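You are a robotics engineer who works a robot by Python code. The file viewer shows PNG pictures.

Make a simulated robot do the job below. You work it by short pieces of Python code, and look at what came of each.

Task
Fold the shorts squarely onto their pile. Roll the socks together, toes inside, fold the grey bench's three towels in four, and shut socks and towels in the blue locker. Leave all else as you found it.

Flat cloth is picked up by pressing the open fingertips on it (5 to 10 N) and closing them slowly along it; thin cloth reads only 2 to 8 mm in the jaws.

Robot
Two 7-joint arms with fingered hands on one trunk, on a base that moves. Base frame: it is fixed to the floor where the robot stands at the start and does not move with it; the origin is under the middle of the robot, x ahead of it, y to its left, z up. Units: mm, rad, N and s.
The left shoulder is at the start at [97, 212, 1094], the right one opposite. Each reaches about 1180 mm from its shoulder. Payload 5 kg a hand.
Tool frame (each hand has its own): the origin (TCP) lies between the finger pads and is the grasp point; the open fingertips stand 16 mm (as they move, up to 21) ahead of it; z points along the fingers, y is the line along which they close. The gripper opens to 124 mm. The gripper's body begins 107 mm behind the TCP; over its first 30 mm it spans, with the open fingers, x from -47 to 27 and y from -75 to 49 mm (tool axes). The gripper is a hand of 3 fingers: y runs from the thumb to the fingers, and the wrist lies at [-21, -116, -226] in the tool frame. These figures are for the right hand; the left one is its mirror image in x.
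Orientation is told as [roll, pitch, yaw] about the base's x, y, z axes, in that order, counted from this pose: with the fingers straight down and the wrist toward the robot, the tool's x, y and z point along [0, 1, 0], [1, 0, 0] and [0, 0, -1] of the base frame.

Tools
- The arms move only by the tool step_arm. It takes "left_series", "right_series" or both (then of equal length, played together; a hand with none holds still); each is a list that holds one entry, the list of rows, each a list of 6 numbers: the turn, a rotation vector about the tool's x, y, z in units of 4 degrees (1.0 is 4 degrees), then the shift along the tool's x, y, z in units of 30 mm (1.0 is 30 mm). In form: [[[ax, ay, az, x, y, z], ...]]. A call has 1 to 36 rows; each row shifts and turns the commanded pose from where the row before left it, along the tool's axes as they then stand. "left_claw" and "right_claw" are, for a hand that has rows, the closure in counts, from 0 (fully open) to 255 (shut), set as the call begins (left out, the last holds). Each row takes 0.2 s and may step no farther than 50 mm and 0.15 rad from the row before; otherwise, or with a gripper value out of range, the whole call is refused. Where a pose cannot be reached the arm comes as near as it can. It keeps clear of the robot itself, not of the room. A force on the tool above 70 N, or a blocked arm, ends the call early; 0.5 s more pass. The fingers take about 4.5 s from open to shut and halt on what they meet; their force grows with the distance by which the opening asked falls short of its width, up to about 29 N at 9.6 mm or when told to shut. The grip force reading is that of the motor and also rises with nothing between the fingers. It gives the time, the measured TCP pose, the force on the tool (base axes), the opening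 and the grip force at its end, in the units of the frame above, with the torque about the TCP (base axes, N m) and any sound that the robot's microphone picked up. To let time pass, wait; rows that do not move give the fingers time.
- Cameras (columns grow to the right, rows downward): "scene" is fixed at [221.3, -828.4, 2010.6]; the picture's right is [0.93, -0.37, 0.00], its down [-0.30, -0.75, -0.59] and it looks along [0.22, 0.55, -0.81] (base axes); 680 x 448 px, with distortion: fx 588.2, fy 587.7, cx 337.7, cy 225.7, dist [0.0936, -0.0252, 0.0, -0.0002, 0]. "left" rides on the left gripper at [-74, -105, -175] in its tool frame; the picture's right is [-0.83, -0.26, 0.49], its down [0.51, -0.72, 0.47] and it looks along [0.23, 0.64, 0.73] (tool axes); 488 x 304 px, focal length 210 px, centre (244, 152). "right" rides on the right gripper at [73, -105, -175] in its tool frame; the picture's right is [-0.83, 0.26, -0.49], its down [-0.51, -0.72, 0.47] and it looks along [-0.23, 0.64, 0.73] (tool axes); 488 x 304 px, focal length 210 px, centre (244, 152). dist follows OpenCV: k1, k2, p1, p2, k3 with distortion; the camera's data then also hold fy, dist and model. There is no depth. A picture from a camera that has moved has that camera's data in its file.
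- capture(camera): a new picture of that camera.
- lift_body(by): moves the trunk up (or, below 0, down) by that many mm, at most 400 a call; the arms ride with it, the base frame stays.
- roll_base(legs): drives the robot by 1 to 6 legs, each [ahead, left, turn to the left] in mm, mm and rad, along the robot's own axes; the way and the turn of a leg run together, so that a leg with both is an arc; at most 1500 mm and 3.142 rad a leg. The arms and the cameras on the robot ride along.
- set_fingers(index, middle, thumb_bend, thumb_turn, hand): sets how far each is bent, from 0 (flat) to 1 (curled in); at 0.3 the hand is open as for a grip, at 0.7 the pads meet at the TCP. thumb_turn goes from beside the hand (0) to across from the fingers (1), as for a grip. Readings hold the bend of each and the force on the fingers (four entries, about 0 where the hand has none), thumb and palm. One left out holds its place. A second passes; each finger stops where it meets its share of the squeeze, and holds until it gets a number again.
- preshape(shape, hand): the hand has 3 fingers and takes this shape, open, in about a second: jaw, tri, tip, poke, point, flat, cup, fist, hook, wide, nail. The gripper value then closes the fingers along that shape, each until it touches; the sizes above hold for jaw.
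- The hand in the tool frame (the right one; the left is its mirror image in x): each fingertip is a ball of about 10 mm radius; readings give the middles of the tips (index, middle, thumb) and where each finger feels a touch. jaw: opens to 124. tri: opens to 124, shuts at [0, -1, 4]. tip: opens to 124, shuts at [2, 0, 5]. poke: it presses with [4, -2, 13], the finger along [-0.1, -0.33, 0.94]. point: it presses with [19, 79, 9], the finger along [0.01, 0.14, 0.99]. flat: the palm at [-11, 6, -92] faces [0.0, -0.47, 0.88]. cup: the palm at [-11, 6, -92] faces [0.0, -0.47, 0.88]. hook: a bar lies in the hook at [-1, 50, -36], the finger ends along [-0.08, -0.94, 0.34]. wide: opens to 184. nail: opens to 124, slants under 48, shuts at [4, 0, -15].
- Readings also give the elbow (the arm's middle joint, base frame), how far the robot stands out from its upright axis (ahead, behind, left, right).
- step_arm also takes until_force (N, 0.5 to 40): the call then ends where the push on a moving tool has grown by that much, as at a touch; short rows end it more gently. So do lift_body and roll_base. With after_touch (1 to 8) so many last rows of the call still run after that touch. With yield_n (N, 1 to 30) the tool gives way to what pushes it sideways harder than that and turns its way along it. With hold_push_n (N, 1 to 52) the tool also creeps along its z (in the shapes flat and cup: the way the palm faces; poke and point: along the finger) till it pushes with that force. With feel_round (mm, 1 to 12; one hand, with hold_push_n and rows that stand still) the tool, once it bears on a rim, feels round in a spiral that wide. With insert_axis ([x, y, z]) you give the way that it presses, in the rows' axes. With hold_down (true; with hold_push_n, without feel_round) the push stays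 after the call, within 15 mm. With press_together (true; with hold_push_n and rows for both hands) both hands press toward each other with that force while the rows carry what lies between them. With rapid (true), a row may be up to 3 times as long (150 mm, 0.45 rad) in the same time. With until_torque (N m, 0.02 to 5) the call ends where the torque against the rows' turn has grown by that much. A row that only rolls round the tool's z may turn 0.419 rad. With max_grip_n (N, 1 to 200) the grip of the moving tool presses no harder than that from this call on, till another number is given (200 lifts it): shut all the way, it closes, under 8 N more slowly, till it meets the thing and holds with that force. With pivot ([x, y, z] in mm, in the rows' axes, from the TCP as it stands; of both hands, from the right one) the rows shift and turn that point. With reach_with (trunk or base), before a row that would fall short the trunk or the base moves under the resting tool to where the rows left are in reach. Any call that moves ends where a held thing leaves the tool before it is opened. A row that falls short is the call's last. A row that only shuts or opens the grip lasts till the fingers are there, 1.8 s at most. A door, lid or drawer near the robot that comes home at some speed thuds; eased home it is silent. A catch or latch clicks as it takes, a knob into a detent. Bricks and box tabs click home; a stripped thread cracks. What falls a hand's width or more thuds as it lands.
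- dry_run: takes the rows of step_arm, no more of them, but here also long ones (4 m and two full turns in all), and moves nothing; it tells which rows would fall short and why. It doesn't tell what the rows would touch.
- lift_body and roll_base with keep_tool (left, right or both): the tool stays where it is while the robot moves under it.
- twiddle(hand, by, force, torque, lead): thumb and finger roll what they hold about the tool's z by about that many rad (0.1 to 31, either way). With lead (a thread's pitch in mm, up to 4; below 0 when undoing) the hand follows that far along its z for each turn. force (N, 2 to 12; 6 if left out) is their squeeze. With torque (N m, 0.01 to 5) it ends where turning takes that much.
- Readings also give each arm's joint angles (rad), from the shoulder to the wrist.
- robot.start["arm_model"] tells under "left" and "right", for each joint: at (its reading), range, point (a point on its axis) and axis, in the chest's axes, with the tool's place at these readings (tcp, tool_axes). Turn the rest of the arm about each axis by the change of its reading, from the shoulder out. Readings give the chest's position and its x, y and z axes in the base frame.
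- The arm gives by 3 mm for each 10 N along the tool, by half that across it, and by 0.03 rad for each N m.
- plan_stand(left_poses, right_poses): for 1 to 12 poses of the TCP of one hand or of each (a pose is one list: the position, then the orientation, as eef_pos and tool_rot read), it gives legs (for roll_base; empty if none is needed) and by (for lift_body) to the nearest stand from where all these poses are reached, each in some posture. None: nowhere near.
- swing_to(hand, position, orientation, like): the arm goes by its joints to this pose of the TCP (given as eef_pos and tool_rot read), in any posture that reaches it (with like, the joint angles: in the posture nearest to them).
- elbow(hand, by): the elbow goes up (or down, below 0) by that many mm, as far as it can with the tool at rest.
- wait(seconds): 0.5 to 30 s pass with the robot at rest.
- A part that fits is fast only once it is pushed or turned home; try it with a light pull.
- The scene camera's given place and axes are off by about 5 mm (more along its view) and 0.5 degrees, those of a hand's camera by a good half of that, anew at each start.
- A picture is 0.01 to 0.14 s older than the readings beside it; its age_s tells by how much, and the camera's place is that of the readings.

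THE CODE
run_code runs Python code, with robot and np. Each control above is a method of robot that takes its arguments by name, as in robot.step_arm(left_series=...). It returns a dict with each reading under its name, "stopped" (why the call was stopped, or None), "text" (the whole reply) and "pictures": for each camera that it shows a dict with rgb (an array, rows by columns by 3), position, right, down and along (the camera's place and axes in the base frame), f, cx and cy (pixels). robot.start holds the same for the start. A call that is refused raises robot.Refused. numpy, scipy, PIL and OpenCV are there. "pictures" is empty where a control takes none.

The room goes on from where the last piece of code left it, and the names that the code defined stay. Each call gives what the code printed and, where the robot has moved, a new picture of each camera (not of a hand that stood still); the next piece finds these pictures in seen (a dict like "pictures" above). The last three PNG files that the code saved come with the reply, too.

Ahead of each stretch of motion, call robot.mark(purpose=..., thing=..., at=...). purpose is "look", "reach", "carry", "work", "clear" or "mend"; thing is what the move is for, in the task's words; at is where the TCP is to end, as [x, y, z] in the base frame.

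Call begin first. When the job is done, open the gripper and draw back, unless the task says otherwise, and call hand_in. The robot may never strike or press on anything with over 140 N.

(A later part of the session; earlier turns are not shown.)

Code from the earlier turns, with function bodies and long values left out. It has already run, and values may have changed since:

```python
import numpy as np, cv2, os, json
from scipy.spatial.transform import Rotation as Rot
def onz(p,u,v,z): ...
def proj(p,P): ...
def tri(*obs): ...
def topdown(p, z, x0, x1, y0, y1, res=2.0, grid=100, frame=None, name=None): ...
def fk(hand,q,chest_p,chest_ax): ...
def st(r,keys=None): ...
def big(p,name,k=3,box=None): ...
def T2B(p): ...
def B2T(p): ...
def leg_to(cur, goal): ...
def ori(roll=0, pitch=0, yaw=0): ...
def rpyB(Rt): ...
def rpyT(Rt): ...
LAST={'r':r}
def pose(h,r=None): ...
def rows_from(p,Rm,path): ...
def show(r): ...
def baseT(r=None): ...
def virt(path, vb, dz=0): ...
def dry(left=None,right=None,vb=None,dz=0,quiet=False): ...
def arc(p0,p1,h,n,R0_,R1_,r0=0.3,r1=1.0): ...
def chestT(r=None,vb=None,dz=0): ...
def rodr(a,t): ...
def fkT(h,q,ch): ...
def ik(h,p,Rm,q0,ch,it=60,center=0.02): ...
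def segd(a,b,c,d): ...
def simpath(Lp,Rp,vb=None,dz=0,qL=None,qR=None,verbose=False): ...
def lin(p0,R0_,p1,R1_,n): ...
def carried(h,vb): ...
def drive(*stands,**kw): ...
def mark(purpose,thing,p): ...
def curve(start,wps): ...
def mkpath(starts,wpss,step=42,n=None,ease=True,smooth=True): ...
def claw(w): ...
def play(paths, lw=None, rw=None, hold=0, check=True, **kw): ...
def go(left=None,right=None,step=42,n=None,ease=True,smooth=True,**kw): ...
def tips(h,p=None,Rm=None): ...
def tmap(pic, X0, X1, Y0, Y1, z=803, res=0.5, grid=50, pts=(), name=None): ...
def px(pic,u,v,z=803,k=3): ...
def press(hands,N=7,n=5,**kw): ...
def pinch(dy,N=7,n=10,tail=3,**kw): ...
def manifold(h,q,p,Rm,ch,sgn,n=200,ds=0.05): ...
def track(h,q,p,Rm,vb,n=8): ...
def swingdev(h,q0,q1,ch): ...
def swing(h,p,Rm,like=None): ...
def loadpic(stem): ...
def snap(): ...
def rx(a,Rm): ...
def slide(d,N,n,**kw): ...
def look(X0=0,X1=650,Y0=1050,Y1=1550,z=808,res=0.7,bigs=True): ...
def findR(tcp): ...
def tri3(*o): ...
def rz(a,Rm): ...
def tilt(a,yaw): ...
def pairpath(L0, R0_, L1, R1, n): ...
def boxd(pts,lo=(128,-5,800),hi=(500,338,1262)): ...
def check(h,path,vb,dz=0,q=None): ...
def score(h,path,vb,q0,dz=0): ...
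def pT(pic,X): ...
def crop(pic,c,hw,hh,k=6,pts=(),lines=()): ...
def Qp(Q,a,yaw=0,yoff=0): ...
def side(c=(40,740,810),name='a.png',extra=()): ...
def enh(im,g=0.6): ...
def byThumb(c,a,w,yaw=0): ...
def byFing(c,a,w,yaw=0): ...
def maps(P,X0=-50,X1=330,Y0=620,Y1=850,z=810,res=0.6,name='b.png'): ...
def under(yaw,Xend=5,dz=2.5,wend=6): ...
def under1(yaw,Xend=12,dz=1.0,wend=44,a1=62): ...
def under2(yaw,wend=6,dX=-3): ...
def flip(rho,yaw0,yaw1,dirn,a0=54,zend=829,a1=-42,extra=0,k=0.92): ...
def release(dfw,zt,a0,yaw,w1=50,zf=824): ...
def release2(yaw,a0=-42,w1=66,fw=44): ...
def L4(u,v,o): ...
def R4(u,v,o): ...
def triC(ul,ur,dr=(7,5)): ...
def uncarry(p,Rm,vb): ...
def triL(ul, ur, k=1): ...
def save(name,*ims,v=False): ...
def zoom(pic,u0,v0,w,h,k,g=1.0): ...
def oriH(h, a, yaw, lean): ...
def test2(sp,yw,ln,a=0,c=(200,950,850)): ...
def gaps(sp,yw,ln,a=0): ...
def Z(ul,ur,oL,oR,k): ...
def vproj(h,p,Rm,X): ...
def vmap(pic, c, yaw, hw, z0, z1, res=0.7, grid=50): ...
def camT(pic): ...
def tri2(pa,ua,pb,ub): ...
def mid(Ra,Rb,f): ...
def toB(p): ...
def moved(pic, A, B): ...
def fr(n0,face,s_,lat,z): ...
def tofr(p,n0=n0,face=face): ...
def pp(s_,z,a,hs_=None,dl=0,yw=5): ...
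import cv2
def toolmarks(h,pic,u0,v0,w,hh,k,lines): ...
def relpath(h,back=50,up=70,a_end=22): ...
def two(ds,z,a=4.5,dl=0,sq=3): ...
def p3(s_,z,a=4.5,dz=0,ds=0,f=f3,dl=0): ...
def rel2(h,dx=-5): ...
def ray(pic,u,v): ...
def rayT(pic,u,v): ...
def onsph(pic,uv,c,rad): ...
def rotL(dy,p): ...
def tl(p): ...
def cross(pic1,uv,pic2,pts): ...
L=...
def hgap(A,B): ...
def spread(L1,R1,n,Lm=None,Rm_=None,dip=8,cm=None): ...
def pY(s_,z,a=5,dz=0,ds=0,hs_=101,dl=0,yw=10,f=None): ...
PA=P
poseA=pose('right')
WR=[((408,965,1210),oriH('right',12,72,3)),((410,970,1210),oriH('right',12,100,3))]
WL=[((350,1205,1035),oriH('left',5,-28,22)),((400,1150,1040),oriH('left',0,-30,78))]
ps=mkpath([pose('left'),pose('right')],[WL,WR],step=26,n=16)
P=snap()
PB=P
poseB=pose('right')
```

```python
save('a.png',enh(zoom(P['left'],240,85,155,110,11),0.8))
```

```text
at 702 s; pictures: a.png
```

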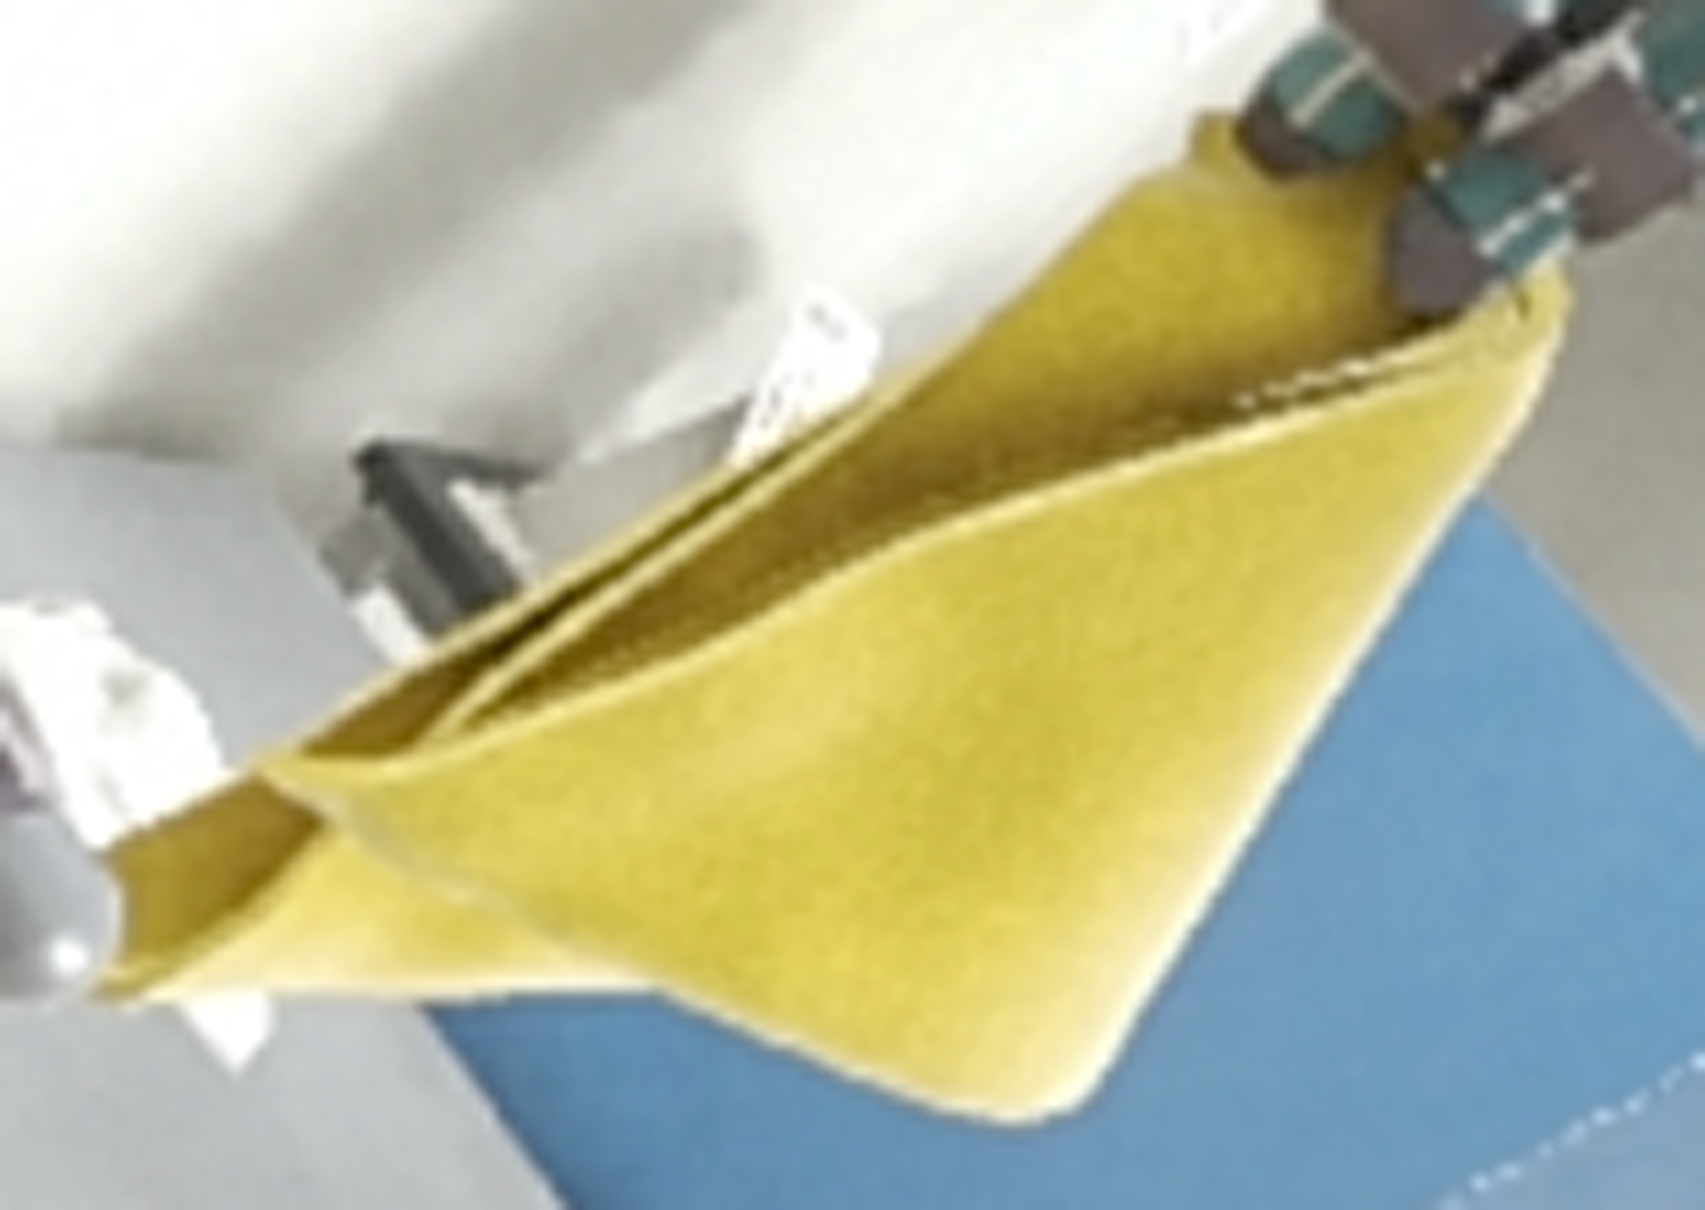

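```python
A2=moved(PA['left'],poseA,poseB);B2=PB['left'];Rc=PB['right']
pl_,Rl=pose('left')
def tl(p): return (Rl.T@(np.array(p)-pl_)).round(1)
X,e=tri2(A2,(188+502/3,352/3),Rc,(60+552/4,100+720/4));print('D',X,e,tl(X),pT(B2,X))
D=X
zb=lambda u,v:(240+u/11,85+v/11); za=lambda u,v:(300+u/8,v/8)
for ua in ((200,765),(260,740),(150,730)):
    X,e=tri2(A2,za(*ua),B2,zb(265,775));print('K0',X,e,tl(X))
outer=[zb(*q) for q in ((1140,180),(950,355),(700,490),(450,645),(265,770),(100,852),(-60,930))]
for u,v in ((575,690),(600,640),(640,570),(690,495)):
    X,e=cross(Rc,(60+u/4,100+v/4),B2,outer);print('outer hem',X,e,tl(X))
for u,v in ((400,905),(350,820),(320,720)):
    X,e=cross(A2,za(u,v),B2,outer);print('outer hem A',X,e,tl(X))
    X,e=cross(A2,za(u,v),B2,[zb(*q) for q in ((850,430),(600,590),(420,745),(330,820),(240,915),(100,990))]);print('inner hem A',X,e,tl(X))
```

```text
D [452.8 980.9 968.8] [6.5, 6.5] [ 44.5 132.4 130.8] [[239.4 169.1]]
K0 [ 436.2 1027.9 1040.9] [1.0, 1.0] [-19.1  94.1  84.2]
K0 [ 439.  1013.7 1038.9] [1.8, 1.8] [-19.4 103.7  95.2]
K0 [ 435.4 1038.5 1049.5] [3.8, 3.8] [-25.7  88.   73.9]
outer hem [453.3 983.9 981.1] 0.0 [ 33.1 131.2 125.4]
outer hem [ 443.9  985.  1027.6] 0.0 [-13.1 122.4 119.4]
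outer hem [ 439.5 1000.3 1059.8] 0.0 [-42.3 110.9 101.9]
outer hem [ 433.8 1006.6 1108.3] 0.0 [-89.1 102.6  89.2]
outer hem A [451.8 994.3 983.7] 0.1 [ 32.3 124.7 116.8]
inner hem A [429.9 991.2 990.5] 0.2 [ 22.8 107.3 128.8]
outer hem A [ 445.8  999.3 1011.5] 0.1 [  5.4 116.9 109.8]
inner hem A [ 426.6  996.4 1016.3] 0.0 [ -1.8 101.8 120.7]
outer hem A [ 441.2  998.8 1040. ] 0.2 [-23.1 113.1 106.5]
inner hem A [ 429.7  997.  1042.2] 0.1 [-26.7 104.1 113.2]
at 702 s; pictures: none, as the robot has not moved
```

```python
Q=Rot.from_euler('z',12,degrees=True).as_matrix()
RB=(np.array([410,970,1235.]),Q@poseB[1])
hemp=RB[0]+Q@(np.array([450,994,992.])-poseB[0]);print(hemp)
Rb=oriH('left',0,-38,82);pre=hemp-Rb[:,2]*62
ps=mkpath([pose('left'),pose('right')],[[(pre,Rb)],[RB]],step=20)
print(len(ps[0]),min(hgap(a,b)[0] for a,b in zip(*ps)),pre)
check('left',[ps[0][-1],(hemp,Rb)],baseT(),q=LAST['r']['left_joint angles'])
r=play({'left':ps[0],'right':ps[1]},lw=34,hold=3)
P=snap();PC=P;poseC=pose('right')
print(pT(P['left'],hemp))
save('a.png',enh(zoom(P['left'],220,60,200,170,7),0.8))
```

```text
[ 444.4 1001.8 1017. ]
9 185 [ 482.2 1050.2 1025.6]
   l [ 482.2 1050.2 1025.6] [1.1, 0.48, -0.34, 1.16, 2.01, -1.38, 0.12] err 0 0.0 elb [  97.5 1380.3  985.1] locker 950
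   l [ 444.4 1001.8 1017. ] [1.0, 0.43, -0.3, 1.31, 1.92, -1.32, 0.2] err 0 0.0 elb [  70.7 1363.4  950.5] locker 913
t 704.7 stopped: None base [-320.  1014.4] -7.8 chest z 1297.9
  L [ 482.9 1049.6 1026.4] rpy [-82.   -0.1 -38. ] F [-0.3  1.8  1.9] w 32.8 g 0.0 ff [0.0, 0.1, 0.1, 0.0, 0.1, 0.1] elb [ 100.8 1401.1 1000. ]
  R [ 410.1  970.3 1234.6] rpy [  3.3 -11.9 111.3] F [-0.5  0.  -0.8] w 0.0 g 29.3 ff [0.0, 0.1, 0.0, 0.1, 0.1, 0.0] elb [ 147.6  604.5 1291. ]
  > left joints allow a turn about the tool's z of: [1.222, -2.094]
  > right joints allow a turn about the tool's z of: [4.363, -0.873]
[[266.9 212.4]]
at 706 s; pictures: scene, right, left, a.png
```

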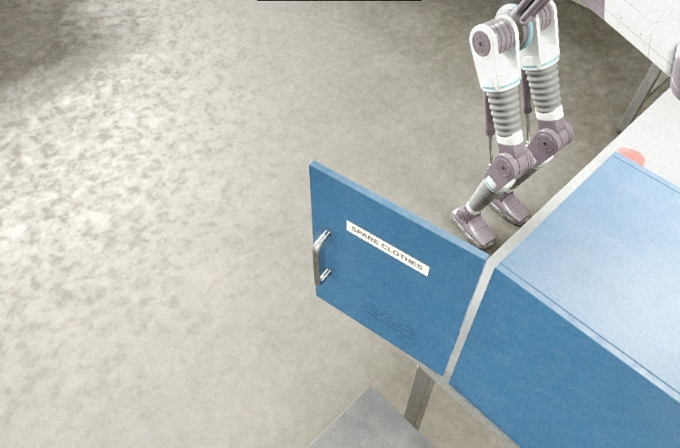

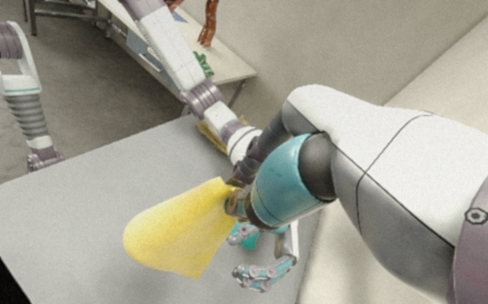

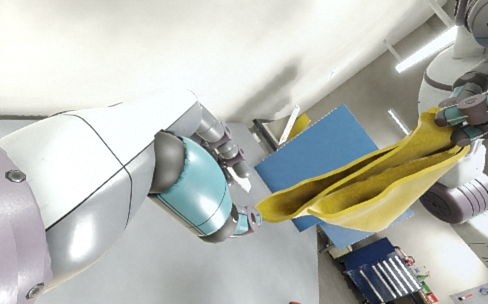

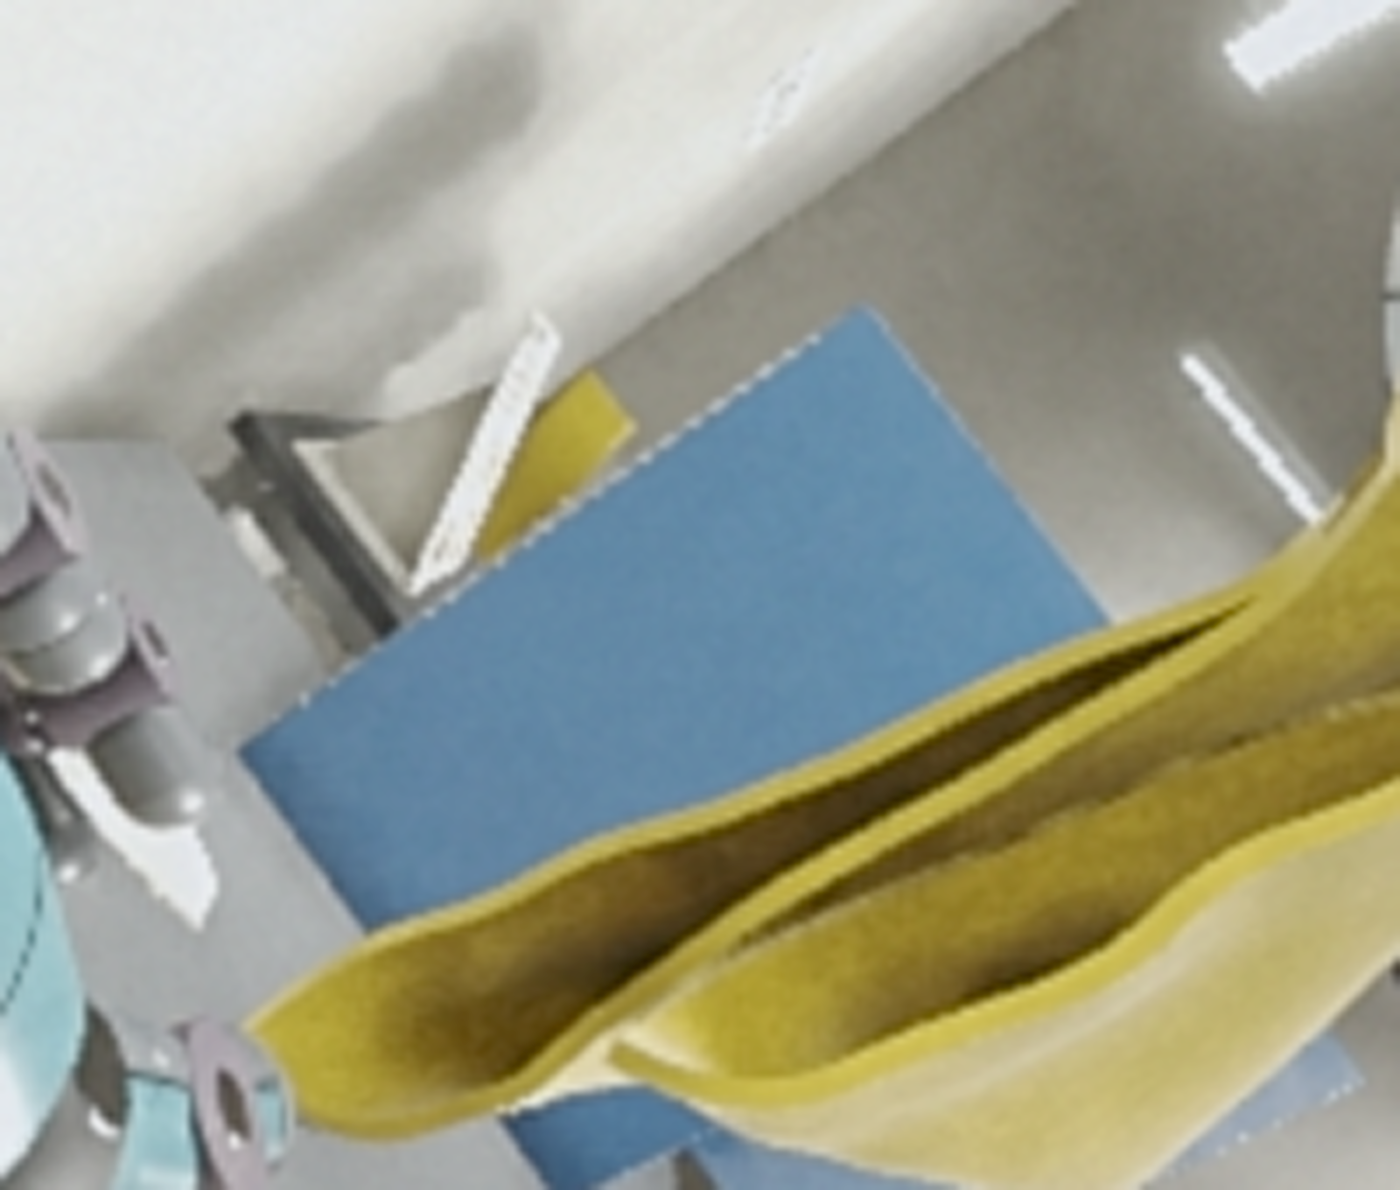

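```python
A2=moved(PA['left'],poseA,poseC);B2=moved(PB['left'],poseB,poseC);C2=PC['left'];Rc=PC['right']
pl_,Rl=pose('left')
zc=lambda u,v:(220+u/7-0.5,60+v/7-0.5)
X,e=tri2(A2,za(435,948),C2,zc(243,1030));print('D',X,e,tl(X))
outerC=[zc(*q) for q in ((1300,560),(1000,680),(750,795),(590,850),(480,900),(370,940),(300,985),(245,1030))]
for u,v in ((400,905),(350,820),(320,720)):
    X,e=cross(A2,za(u,v),C2,outerC);print('outer A',X,round(e,1),tl(X))
for u,v in ((100,852),(200,805),(450,645),(700,490)):
    X,e=cross(B2,zb(u,v),C2,outerC);print('outer B',X,round(e,1),tl(X))
innerC=[zc(*q) for q in ((1200,640),(800,880),(700,955),(600,1030),(500,1100),(400,1130),(320,1120))]
for u,v in ((120,985),(240,915),(320,830),(500,675)):
    X,e=cross(B2,zb(u,v),C2,innerC);print('inner B',X,round(e,1),tl(X))
X,e=tri2(B2,zb(265,775),C2,zc(612,1050));print('K0',X,e,tl(X))
for q in ((243,1030),(370,940),(400,1130),(500,1100)):
    o,d=rayT(C2,*zc(*q)); print(q,[tl(o+d*t).tolist() for t in (260,280,300,320)])
```

```text
D [454.2 995.7 998.1] [6.4, 6.4] [19.7 10.5 63.5]
outer A [ 457.8 1005.  1007.1] 2.2 [12.1  7.6 52.8]
outer A [ 461.9 1014.1 1030.7] 0.0 [-9.9  5.3 39.9]
outer A [ 457.7 1012.8 1060.5] 0.1 [-40.    2.9  39.3]
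outer B [ 455.2  974.2 1011.1] 0.1 [ 4.5 24.6 77.9]
outer B [ 453.2  967.  1029.4] 0.1 [-14.5  27.4  82.2]
outer B [ 445.   974.  1084.6] 0.1 [-69.1  16.7  74. ]
outer B [ 438.4  977.  1131.5] 0.1 [-115.9    9.8   69.1]
inner B [ 429.6  984.7 1007. ] 0.1 [ 7.5 -2.1 85.9]
inner B [ 423.4  994.1 1036.5] 0.0 [-21.2 -12.7  78.2]
inner B [ 425.8  996.3 1056.7] 0.2 [-40.8 -12.2  72.2]
inner B [ 429.1  992.7 1093.4] 0.2 [-77.3  -7.3  67.9]
K0 [ 429.5 1020.6 1063.7] [1.4, 1.4] [-44.7 -24.2  50. ]
(243, 1030) [[8.1, 5.5, 45.7], [14.4, 14.0, 62.6], [20.6, 22.6, 79.6], [26.9, 31.1, 96.6]]
(370, 940) [[-17.4, 11.6, 50.4], [-13.1, 20.6, 67.8], [-8.8, 29.6, 85.1], [-4.5, 38.6, 102.4]]
(400, 1130) [[-7.4, -16.4, 60.3], [-2.3, -9.6, 78.4], [2.8, -2.7, 96.5], [7.8, 4.1, 114.6]]
(500, 1100) [[-24.0, -17.6, 64.8], [-20.2, -10.9, 83.2], [-16.4, -4.2, 101.7], [-12.6, 2.6, 120.1]]
at 706 s; pictures: none, as the robot has not moved
```

```python
im=np.ascontiguousarray(zoom(Rc,160,200,150,104,9))
for t in tips('left'):
    u,v=pT(Rc,t)[0];cv2.circle(im,(int((u-160+.5)*9),int((v-200+.5)*9)),14,(255,0,255),2)
o,d=rayT(C2,*zc(243,1030))
for t in (240,260,280,300,320):
    u,v=pT(Rc,o+d*t)[0];q=(int((u-160+.5)*9),int((v-200+.5)*9));cv2.circle(im,q,4,(255,0,0),-1);cv2.putText(im,str(t),q,cv2.FONT_HERSHEY_SIMPLEX,0.5,(255,0,0),1)
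save('a.png',im)
```

```text
at 706 s; pictures: a.png
```

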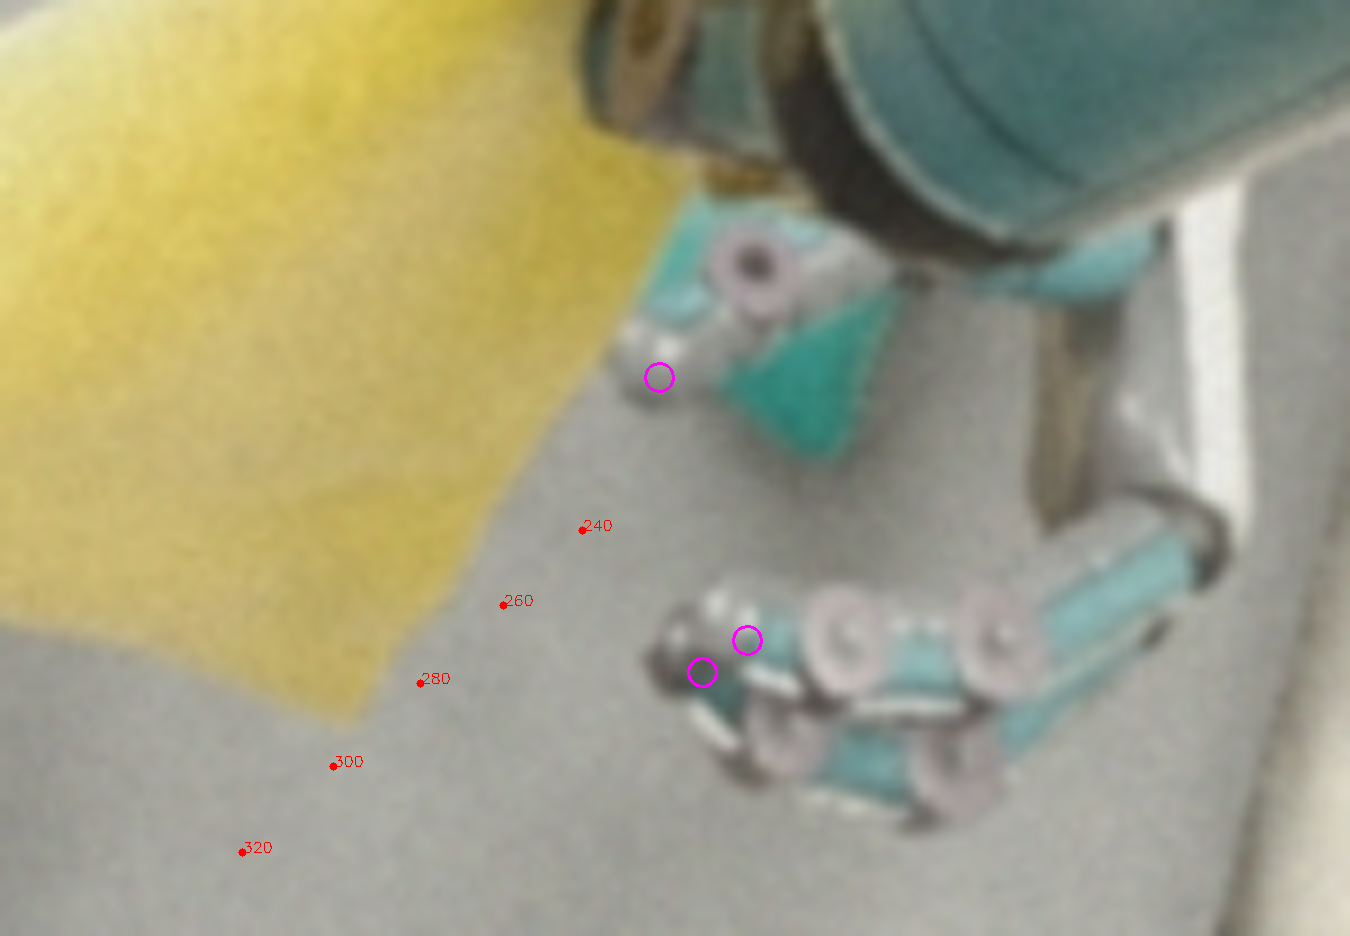

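```python
r=go(left=[(pl_+Rl@np.array([-4,27,40.]),Rl),(pl_+Rl@np.array([-4,27,86.]),Rl)],step=14,lw=20)
P=snap()
save('a.png',enh(zoom(P['left'],190,110,170,140,6),0.8))
save('b.png',zoom(P['right'],140,200,150,104,7))
```

```text
t 707.9 stopped: None base [-319.9 1014.3] -7.8 chest z 1297.8
  L [ 452.3  965.9 1019.3] rpy [-82.   -0.1 -37.9] F [-0.3  1.5  1.7] w 17.6 g 0.1 ff [0.1, 0.0, 0.0, 0.0, 0.0, 0.0] elb [  91.5 1378.7  977. ]
  R [ 410.1  970.2 1234.7] rpy [  3.3 -12.  111.3] F [-0.6  0.  -1.2] w 0.0 g 28.7 ff [0.0, 0.0, 0.1, 0.1, 0.0, 0.0] elb [ 147.6  604.5 1291. ]
  > left joints allow a turn about the tool's z of: [1.396, -2.269]
at 708 s; pictures: scene, left, a.png, b.png
```

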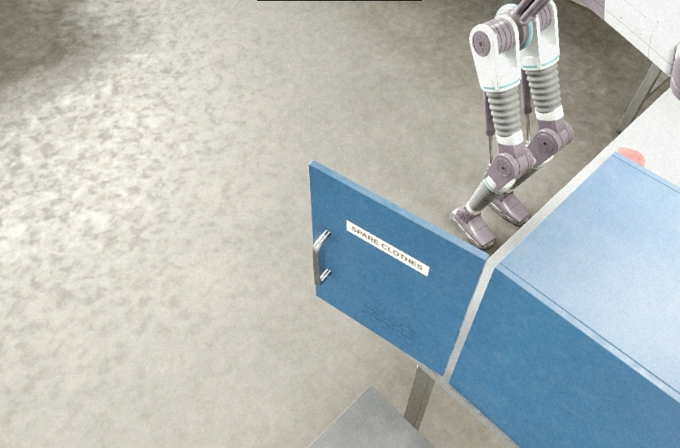

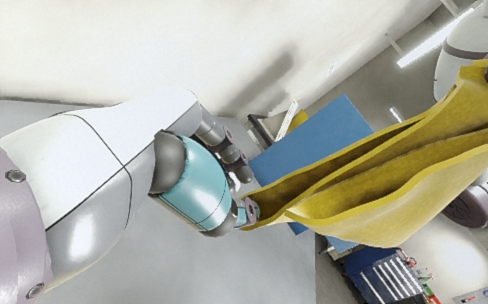

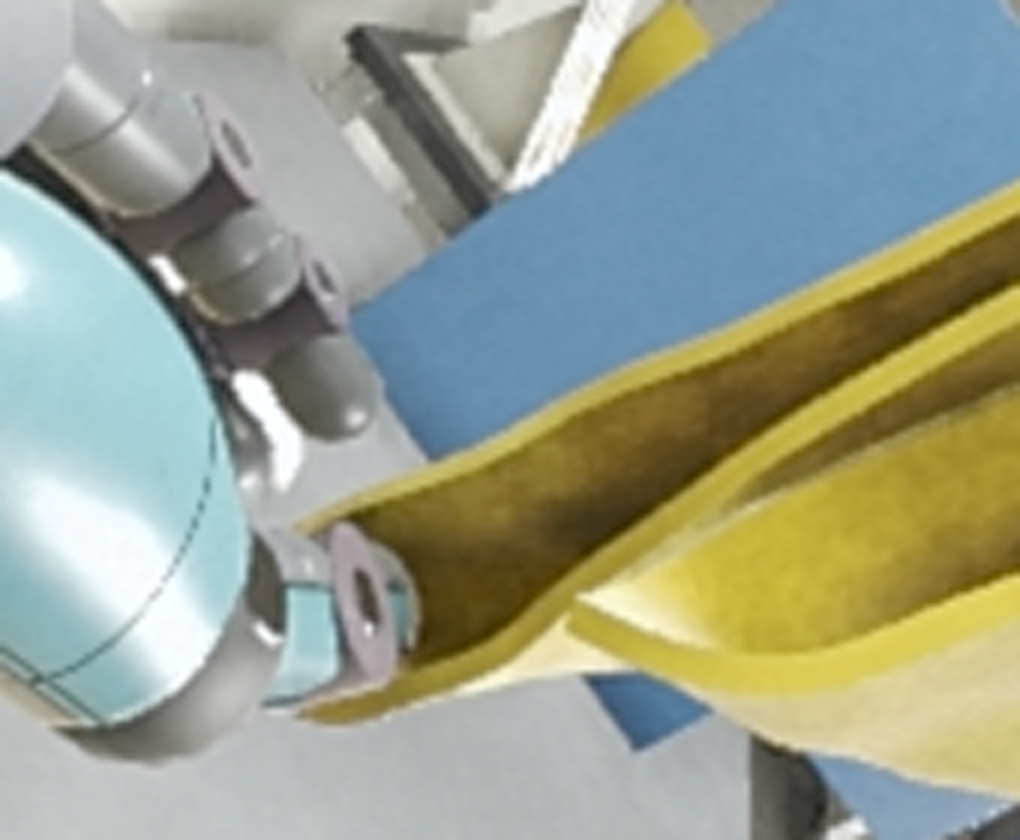

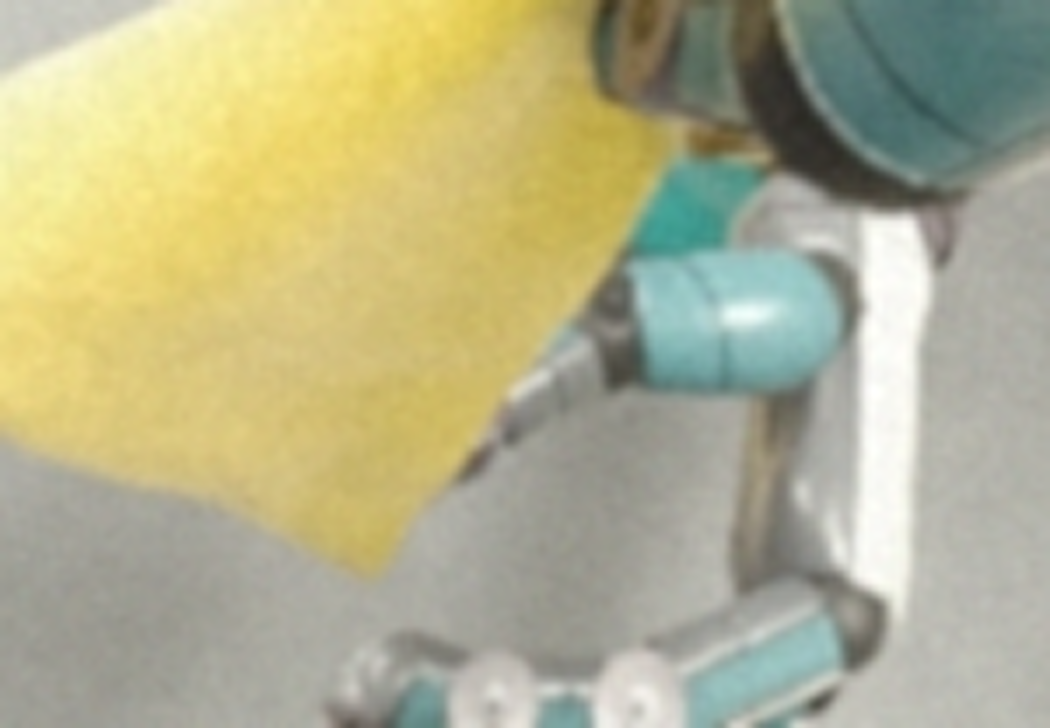

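```python
p,Rm=pose('left');tg=p+Rm@np.array([-1,-3,9.])
r=play({'left':[(p+(tg-p)*0.5,Rm),(tg,Rm)]})
r=play({'left':[(tg,Rm)]*5},lw=0)
P=snap()
save('a.png',toolmarks('left',P['left'],190,110,170,140,6,L))
save('b.png',zoom(P['right'],140,200,150,104,7))
print(LAST['r']['left_fingertips'])
```

```text
t 708.7 stopped: None base [-320.  1014.4] -7.8 chest z 1297.8
  L [ 444.   960.4 1018.6] rpy [-82.   -0.1 -37.9] F [-0.6  1.4  1.8] w 17.6 g 0.1 ff [0.1, 0.0, 0.0, 0.0, 0.1, 0.1] elb [  86.6 1379.9  972.1]
  R [ 410.   970.3 1234.7] rpy [  3.3 -11.9 111.3] F [-0.7 -0.  -0.9] w 0.0 g 28.7 ff [0.0, 0.0, 0.0, 0.0, 0.0, 0.0] elb [ 147.7  604.7 1290.1]
  > left joints allow a turn about the tool's z of: [1.396, -2.269]
t 711.1 stopped: None base [-319.9 1014.3] -7.8 chest z 1297.8
  L [ 444.2  960.3 1019.3] rpy [-82.1  -0.1 -37.9] F [-0.4  1.6  2.8] w 0.0 g 28.5 ff [0.1, 0.1, 0.0, 0.0, 0.0, 0.0] elb [  86.5 1379.8  973.1]
  R [ 410.1  970.2 1234.4] rpy [  3.3 -11.9 111.3] F [-0.4 -0.  -2. ] w 0.0 g 29.0 ff [0.0, 0.0, 0.0, 0.1, 0.1, 0.0] elb [ 147.7  604.7 1290.1]
  > left joints allow a turn about the tool's z of: [1.396, -2.269]
[[-8.3, 5.3, 6.4], [15.8, 0.7, 3.6], [0.7, -10.0, 3.7]]
at 711 s; pictures: scene, left, a.png, b.png
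```

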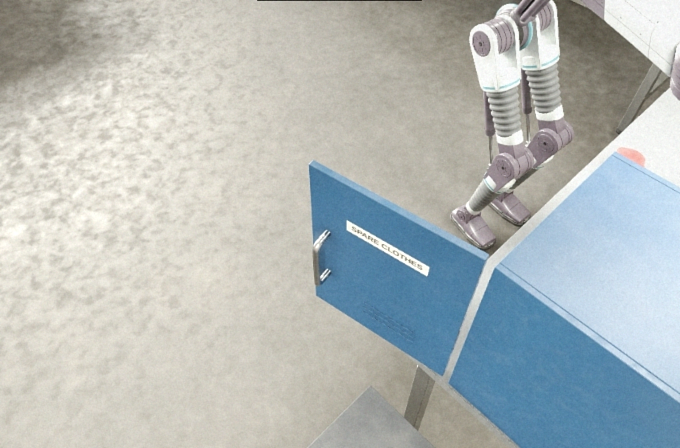

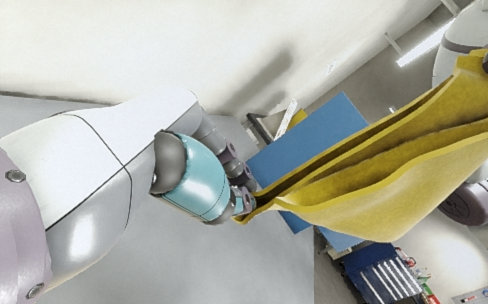

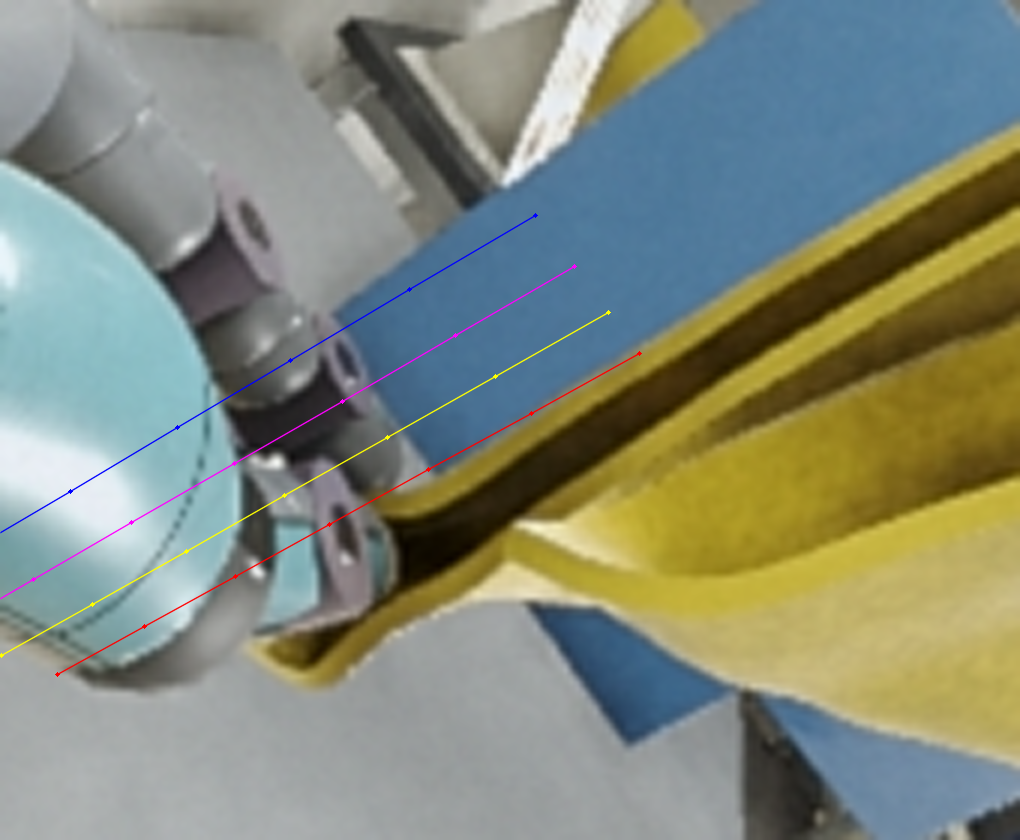

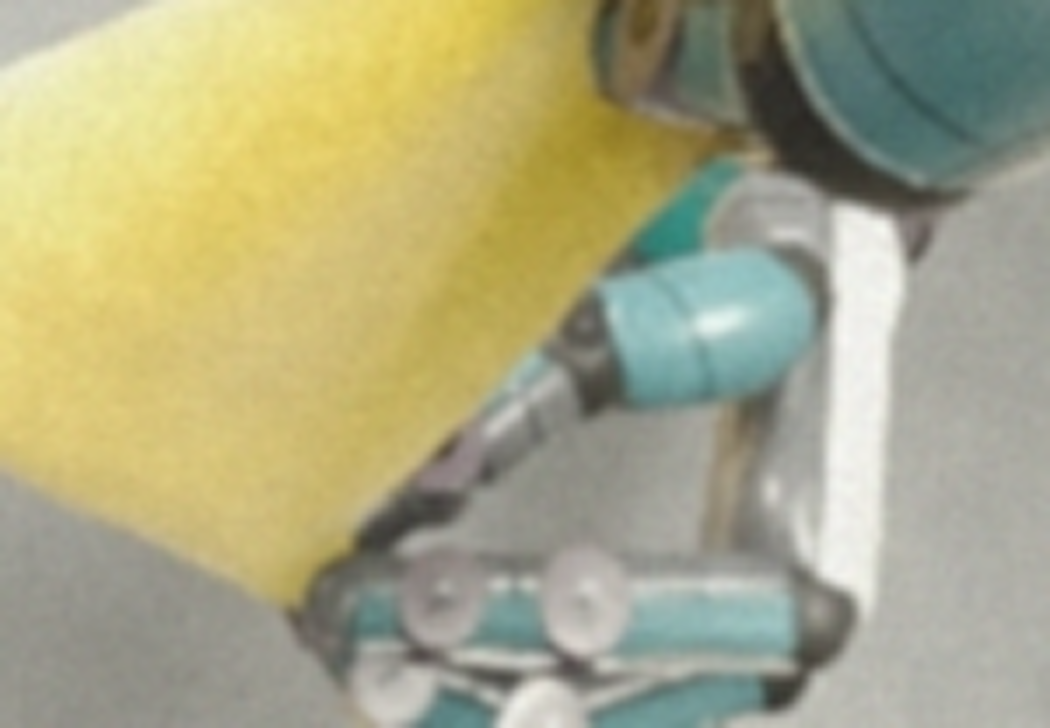

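```python
p,Rm=pose('left')
path=[(p+Rm@np.array(v,float),Rm) for v in ((0,0,0),(0,0,-2),(-4,0,-4),(-10,0,-3),(-14,0,0),(-15,0,4),(-15,0,6))]
r=play({'left':path},lw=20)
P=snap();save('c.png',toolmarks('left',P['left'],190,110,170,140,6,L));save('b.png',zoom(P['right'],140,200,150,104,7))
```

```text
t 713.6 stopped: None base [-319.9 1014.3] -7.8 chest z 1297.8
  L [ 439.7  954.3 1033.3] rpy [-82.   -0.1 -37.9] F [-0.1  1.5  1.8] w 19.6 g 0.0 ff [0.0, 0.1, 0.1, 0.0, 0.0, 0.0] elb [  87.3 1381.8  973.9]
  R [ 410.2  970.2 1234.6] rpy [  3.3 -12.  111.3] F [-0.7 -0.  -1.2] w 0.0 g 29.5 ff [0.1, 0.0, 0.1, 0.0, 0.0, 0.0] elb [ 147.7  604.7 1290.1]
  > left joints allow a turn about the tool's z of: [1.571, -2.269]
at 714 s; pictures: scene, left, c.png, b.png
```

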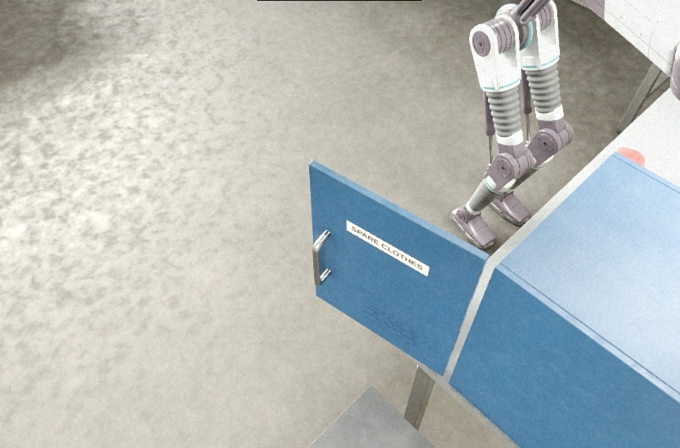

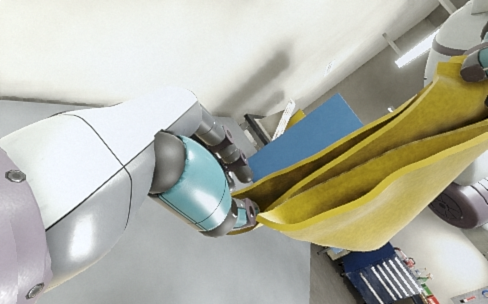

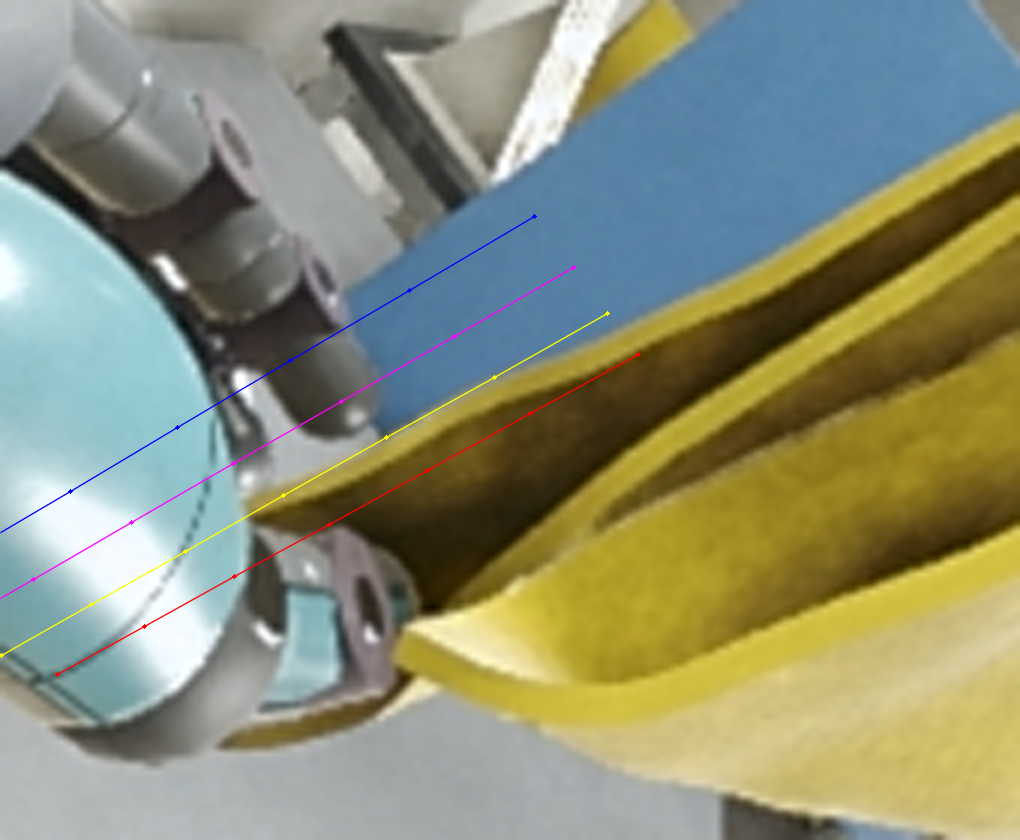

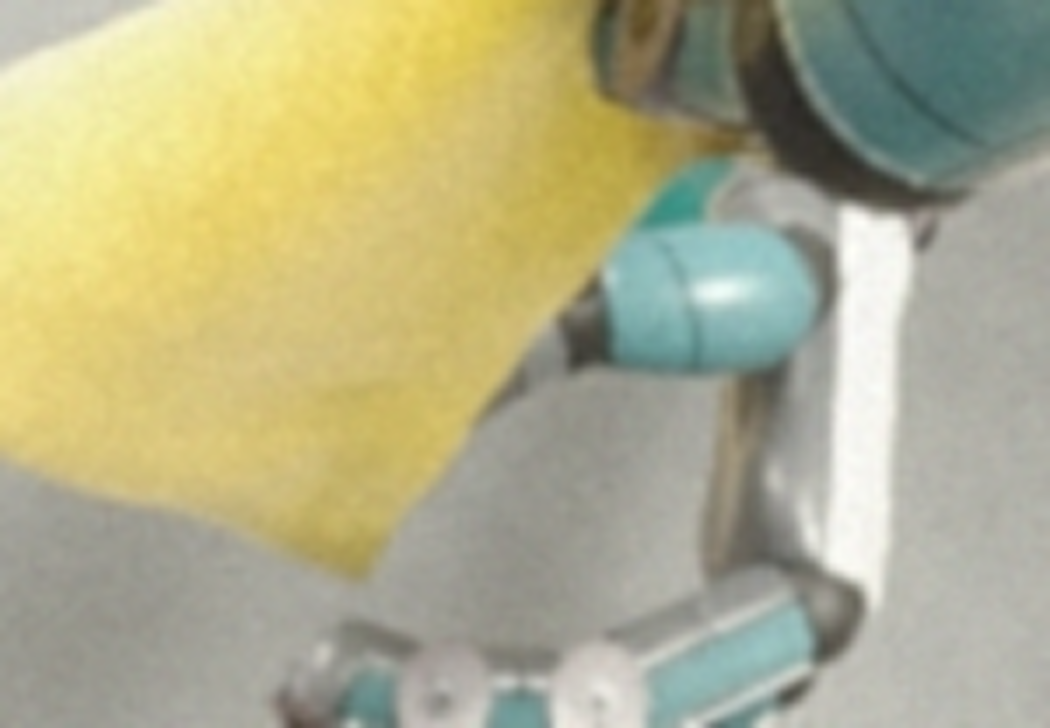

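```python
p,Rm=pose('left');tg=p+Rm@np.array([0,0,4.])
r=play({'left':[(tg,Rm)]*6},lw=0)
P=snap();save('c.png',toolmarks('left',P['left'],190,110,170,140,6,L));save('b.png',zoom(P['right'],140,200,150,104,7))
print(LAST['r']['left_fingertips'],np.linalg.norm(pose('left')[0]-pose('right')[0]))
```

```text
t 715.7 stopped: None base [-319.9 1014.3] -7.8 chest z 1297.8
  L [ 437.6  951.1 1032.6] rpy [-82.1  -0.1 -37.9] F [-0.5  1.6  2.2] w 0.0 g 29.4 ff [0.0, 0.0, 0.1, 0.0, 0.0, 0.1] elb [  87.2 1380.7  973. ]
  R [ 410.1  970.2 1234.5] rpy [  3.3 -11.9 111.3] F [-0.6 -0.1 -1.6] w 0.0 g 28.7 ff [0.1, 0.0, 0.1, 0.0, 0.0, 0.1] elb [ 147.7  604.7 1290.1]
  > left joints allow a turn about the tool's z of: [1.571, -2.269]
[[-9.5, 6.3, 6.0], [14.9, 3.9, 4.2], [-0.4, -11.0, 5.4]] 204.6541228512146
at 716 s; pictures: scene, left, c.png, b.png
```

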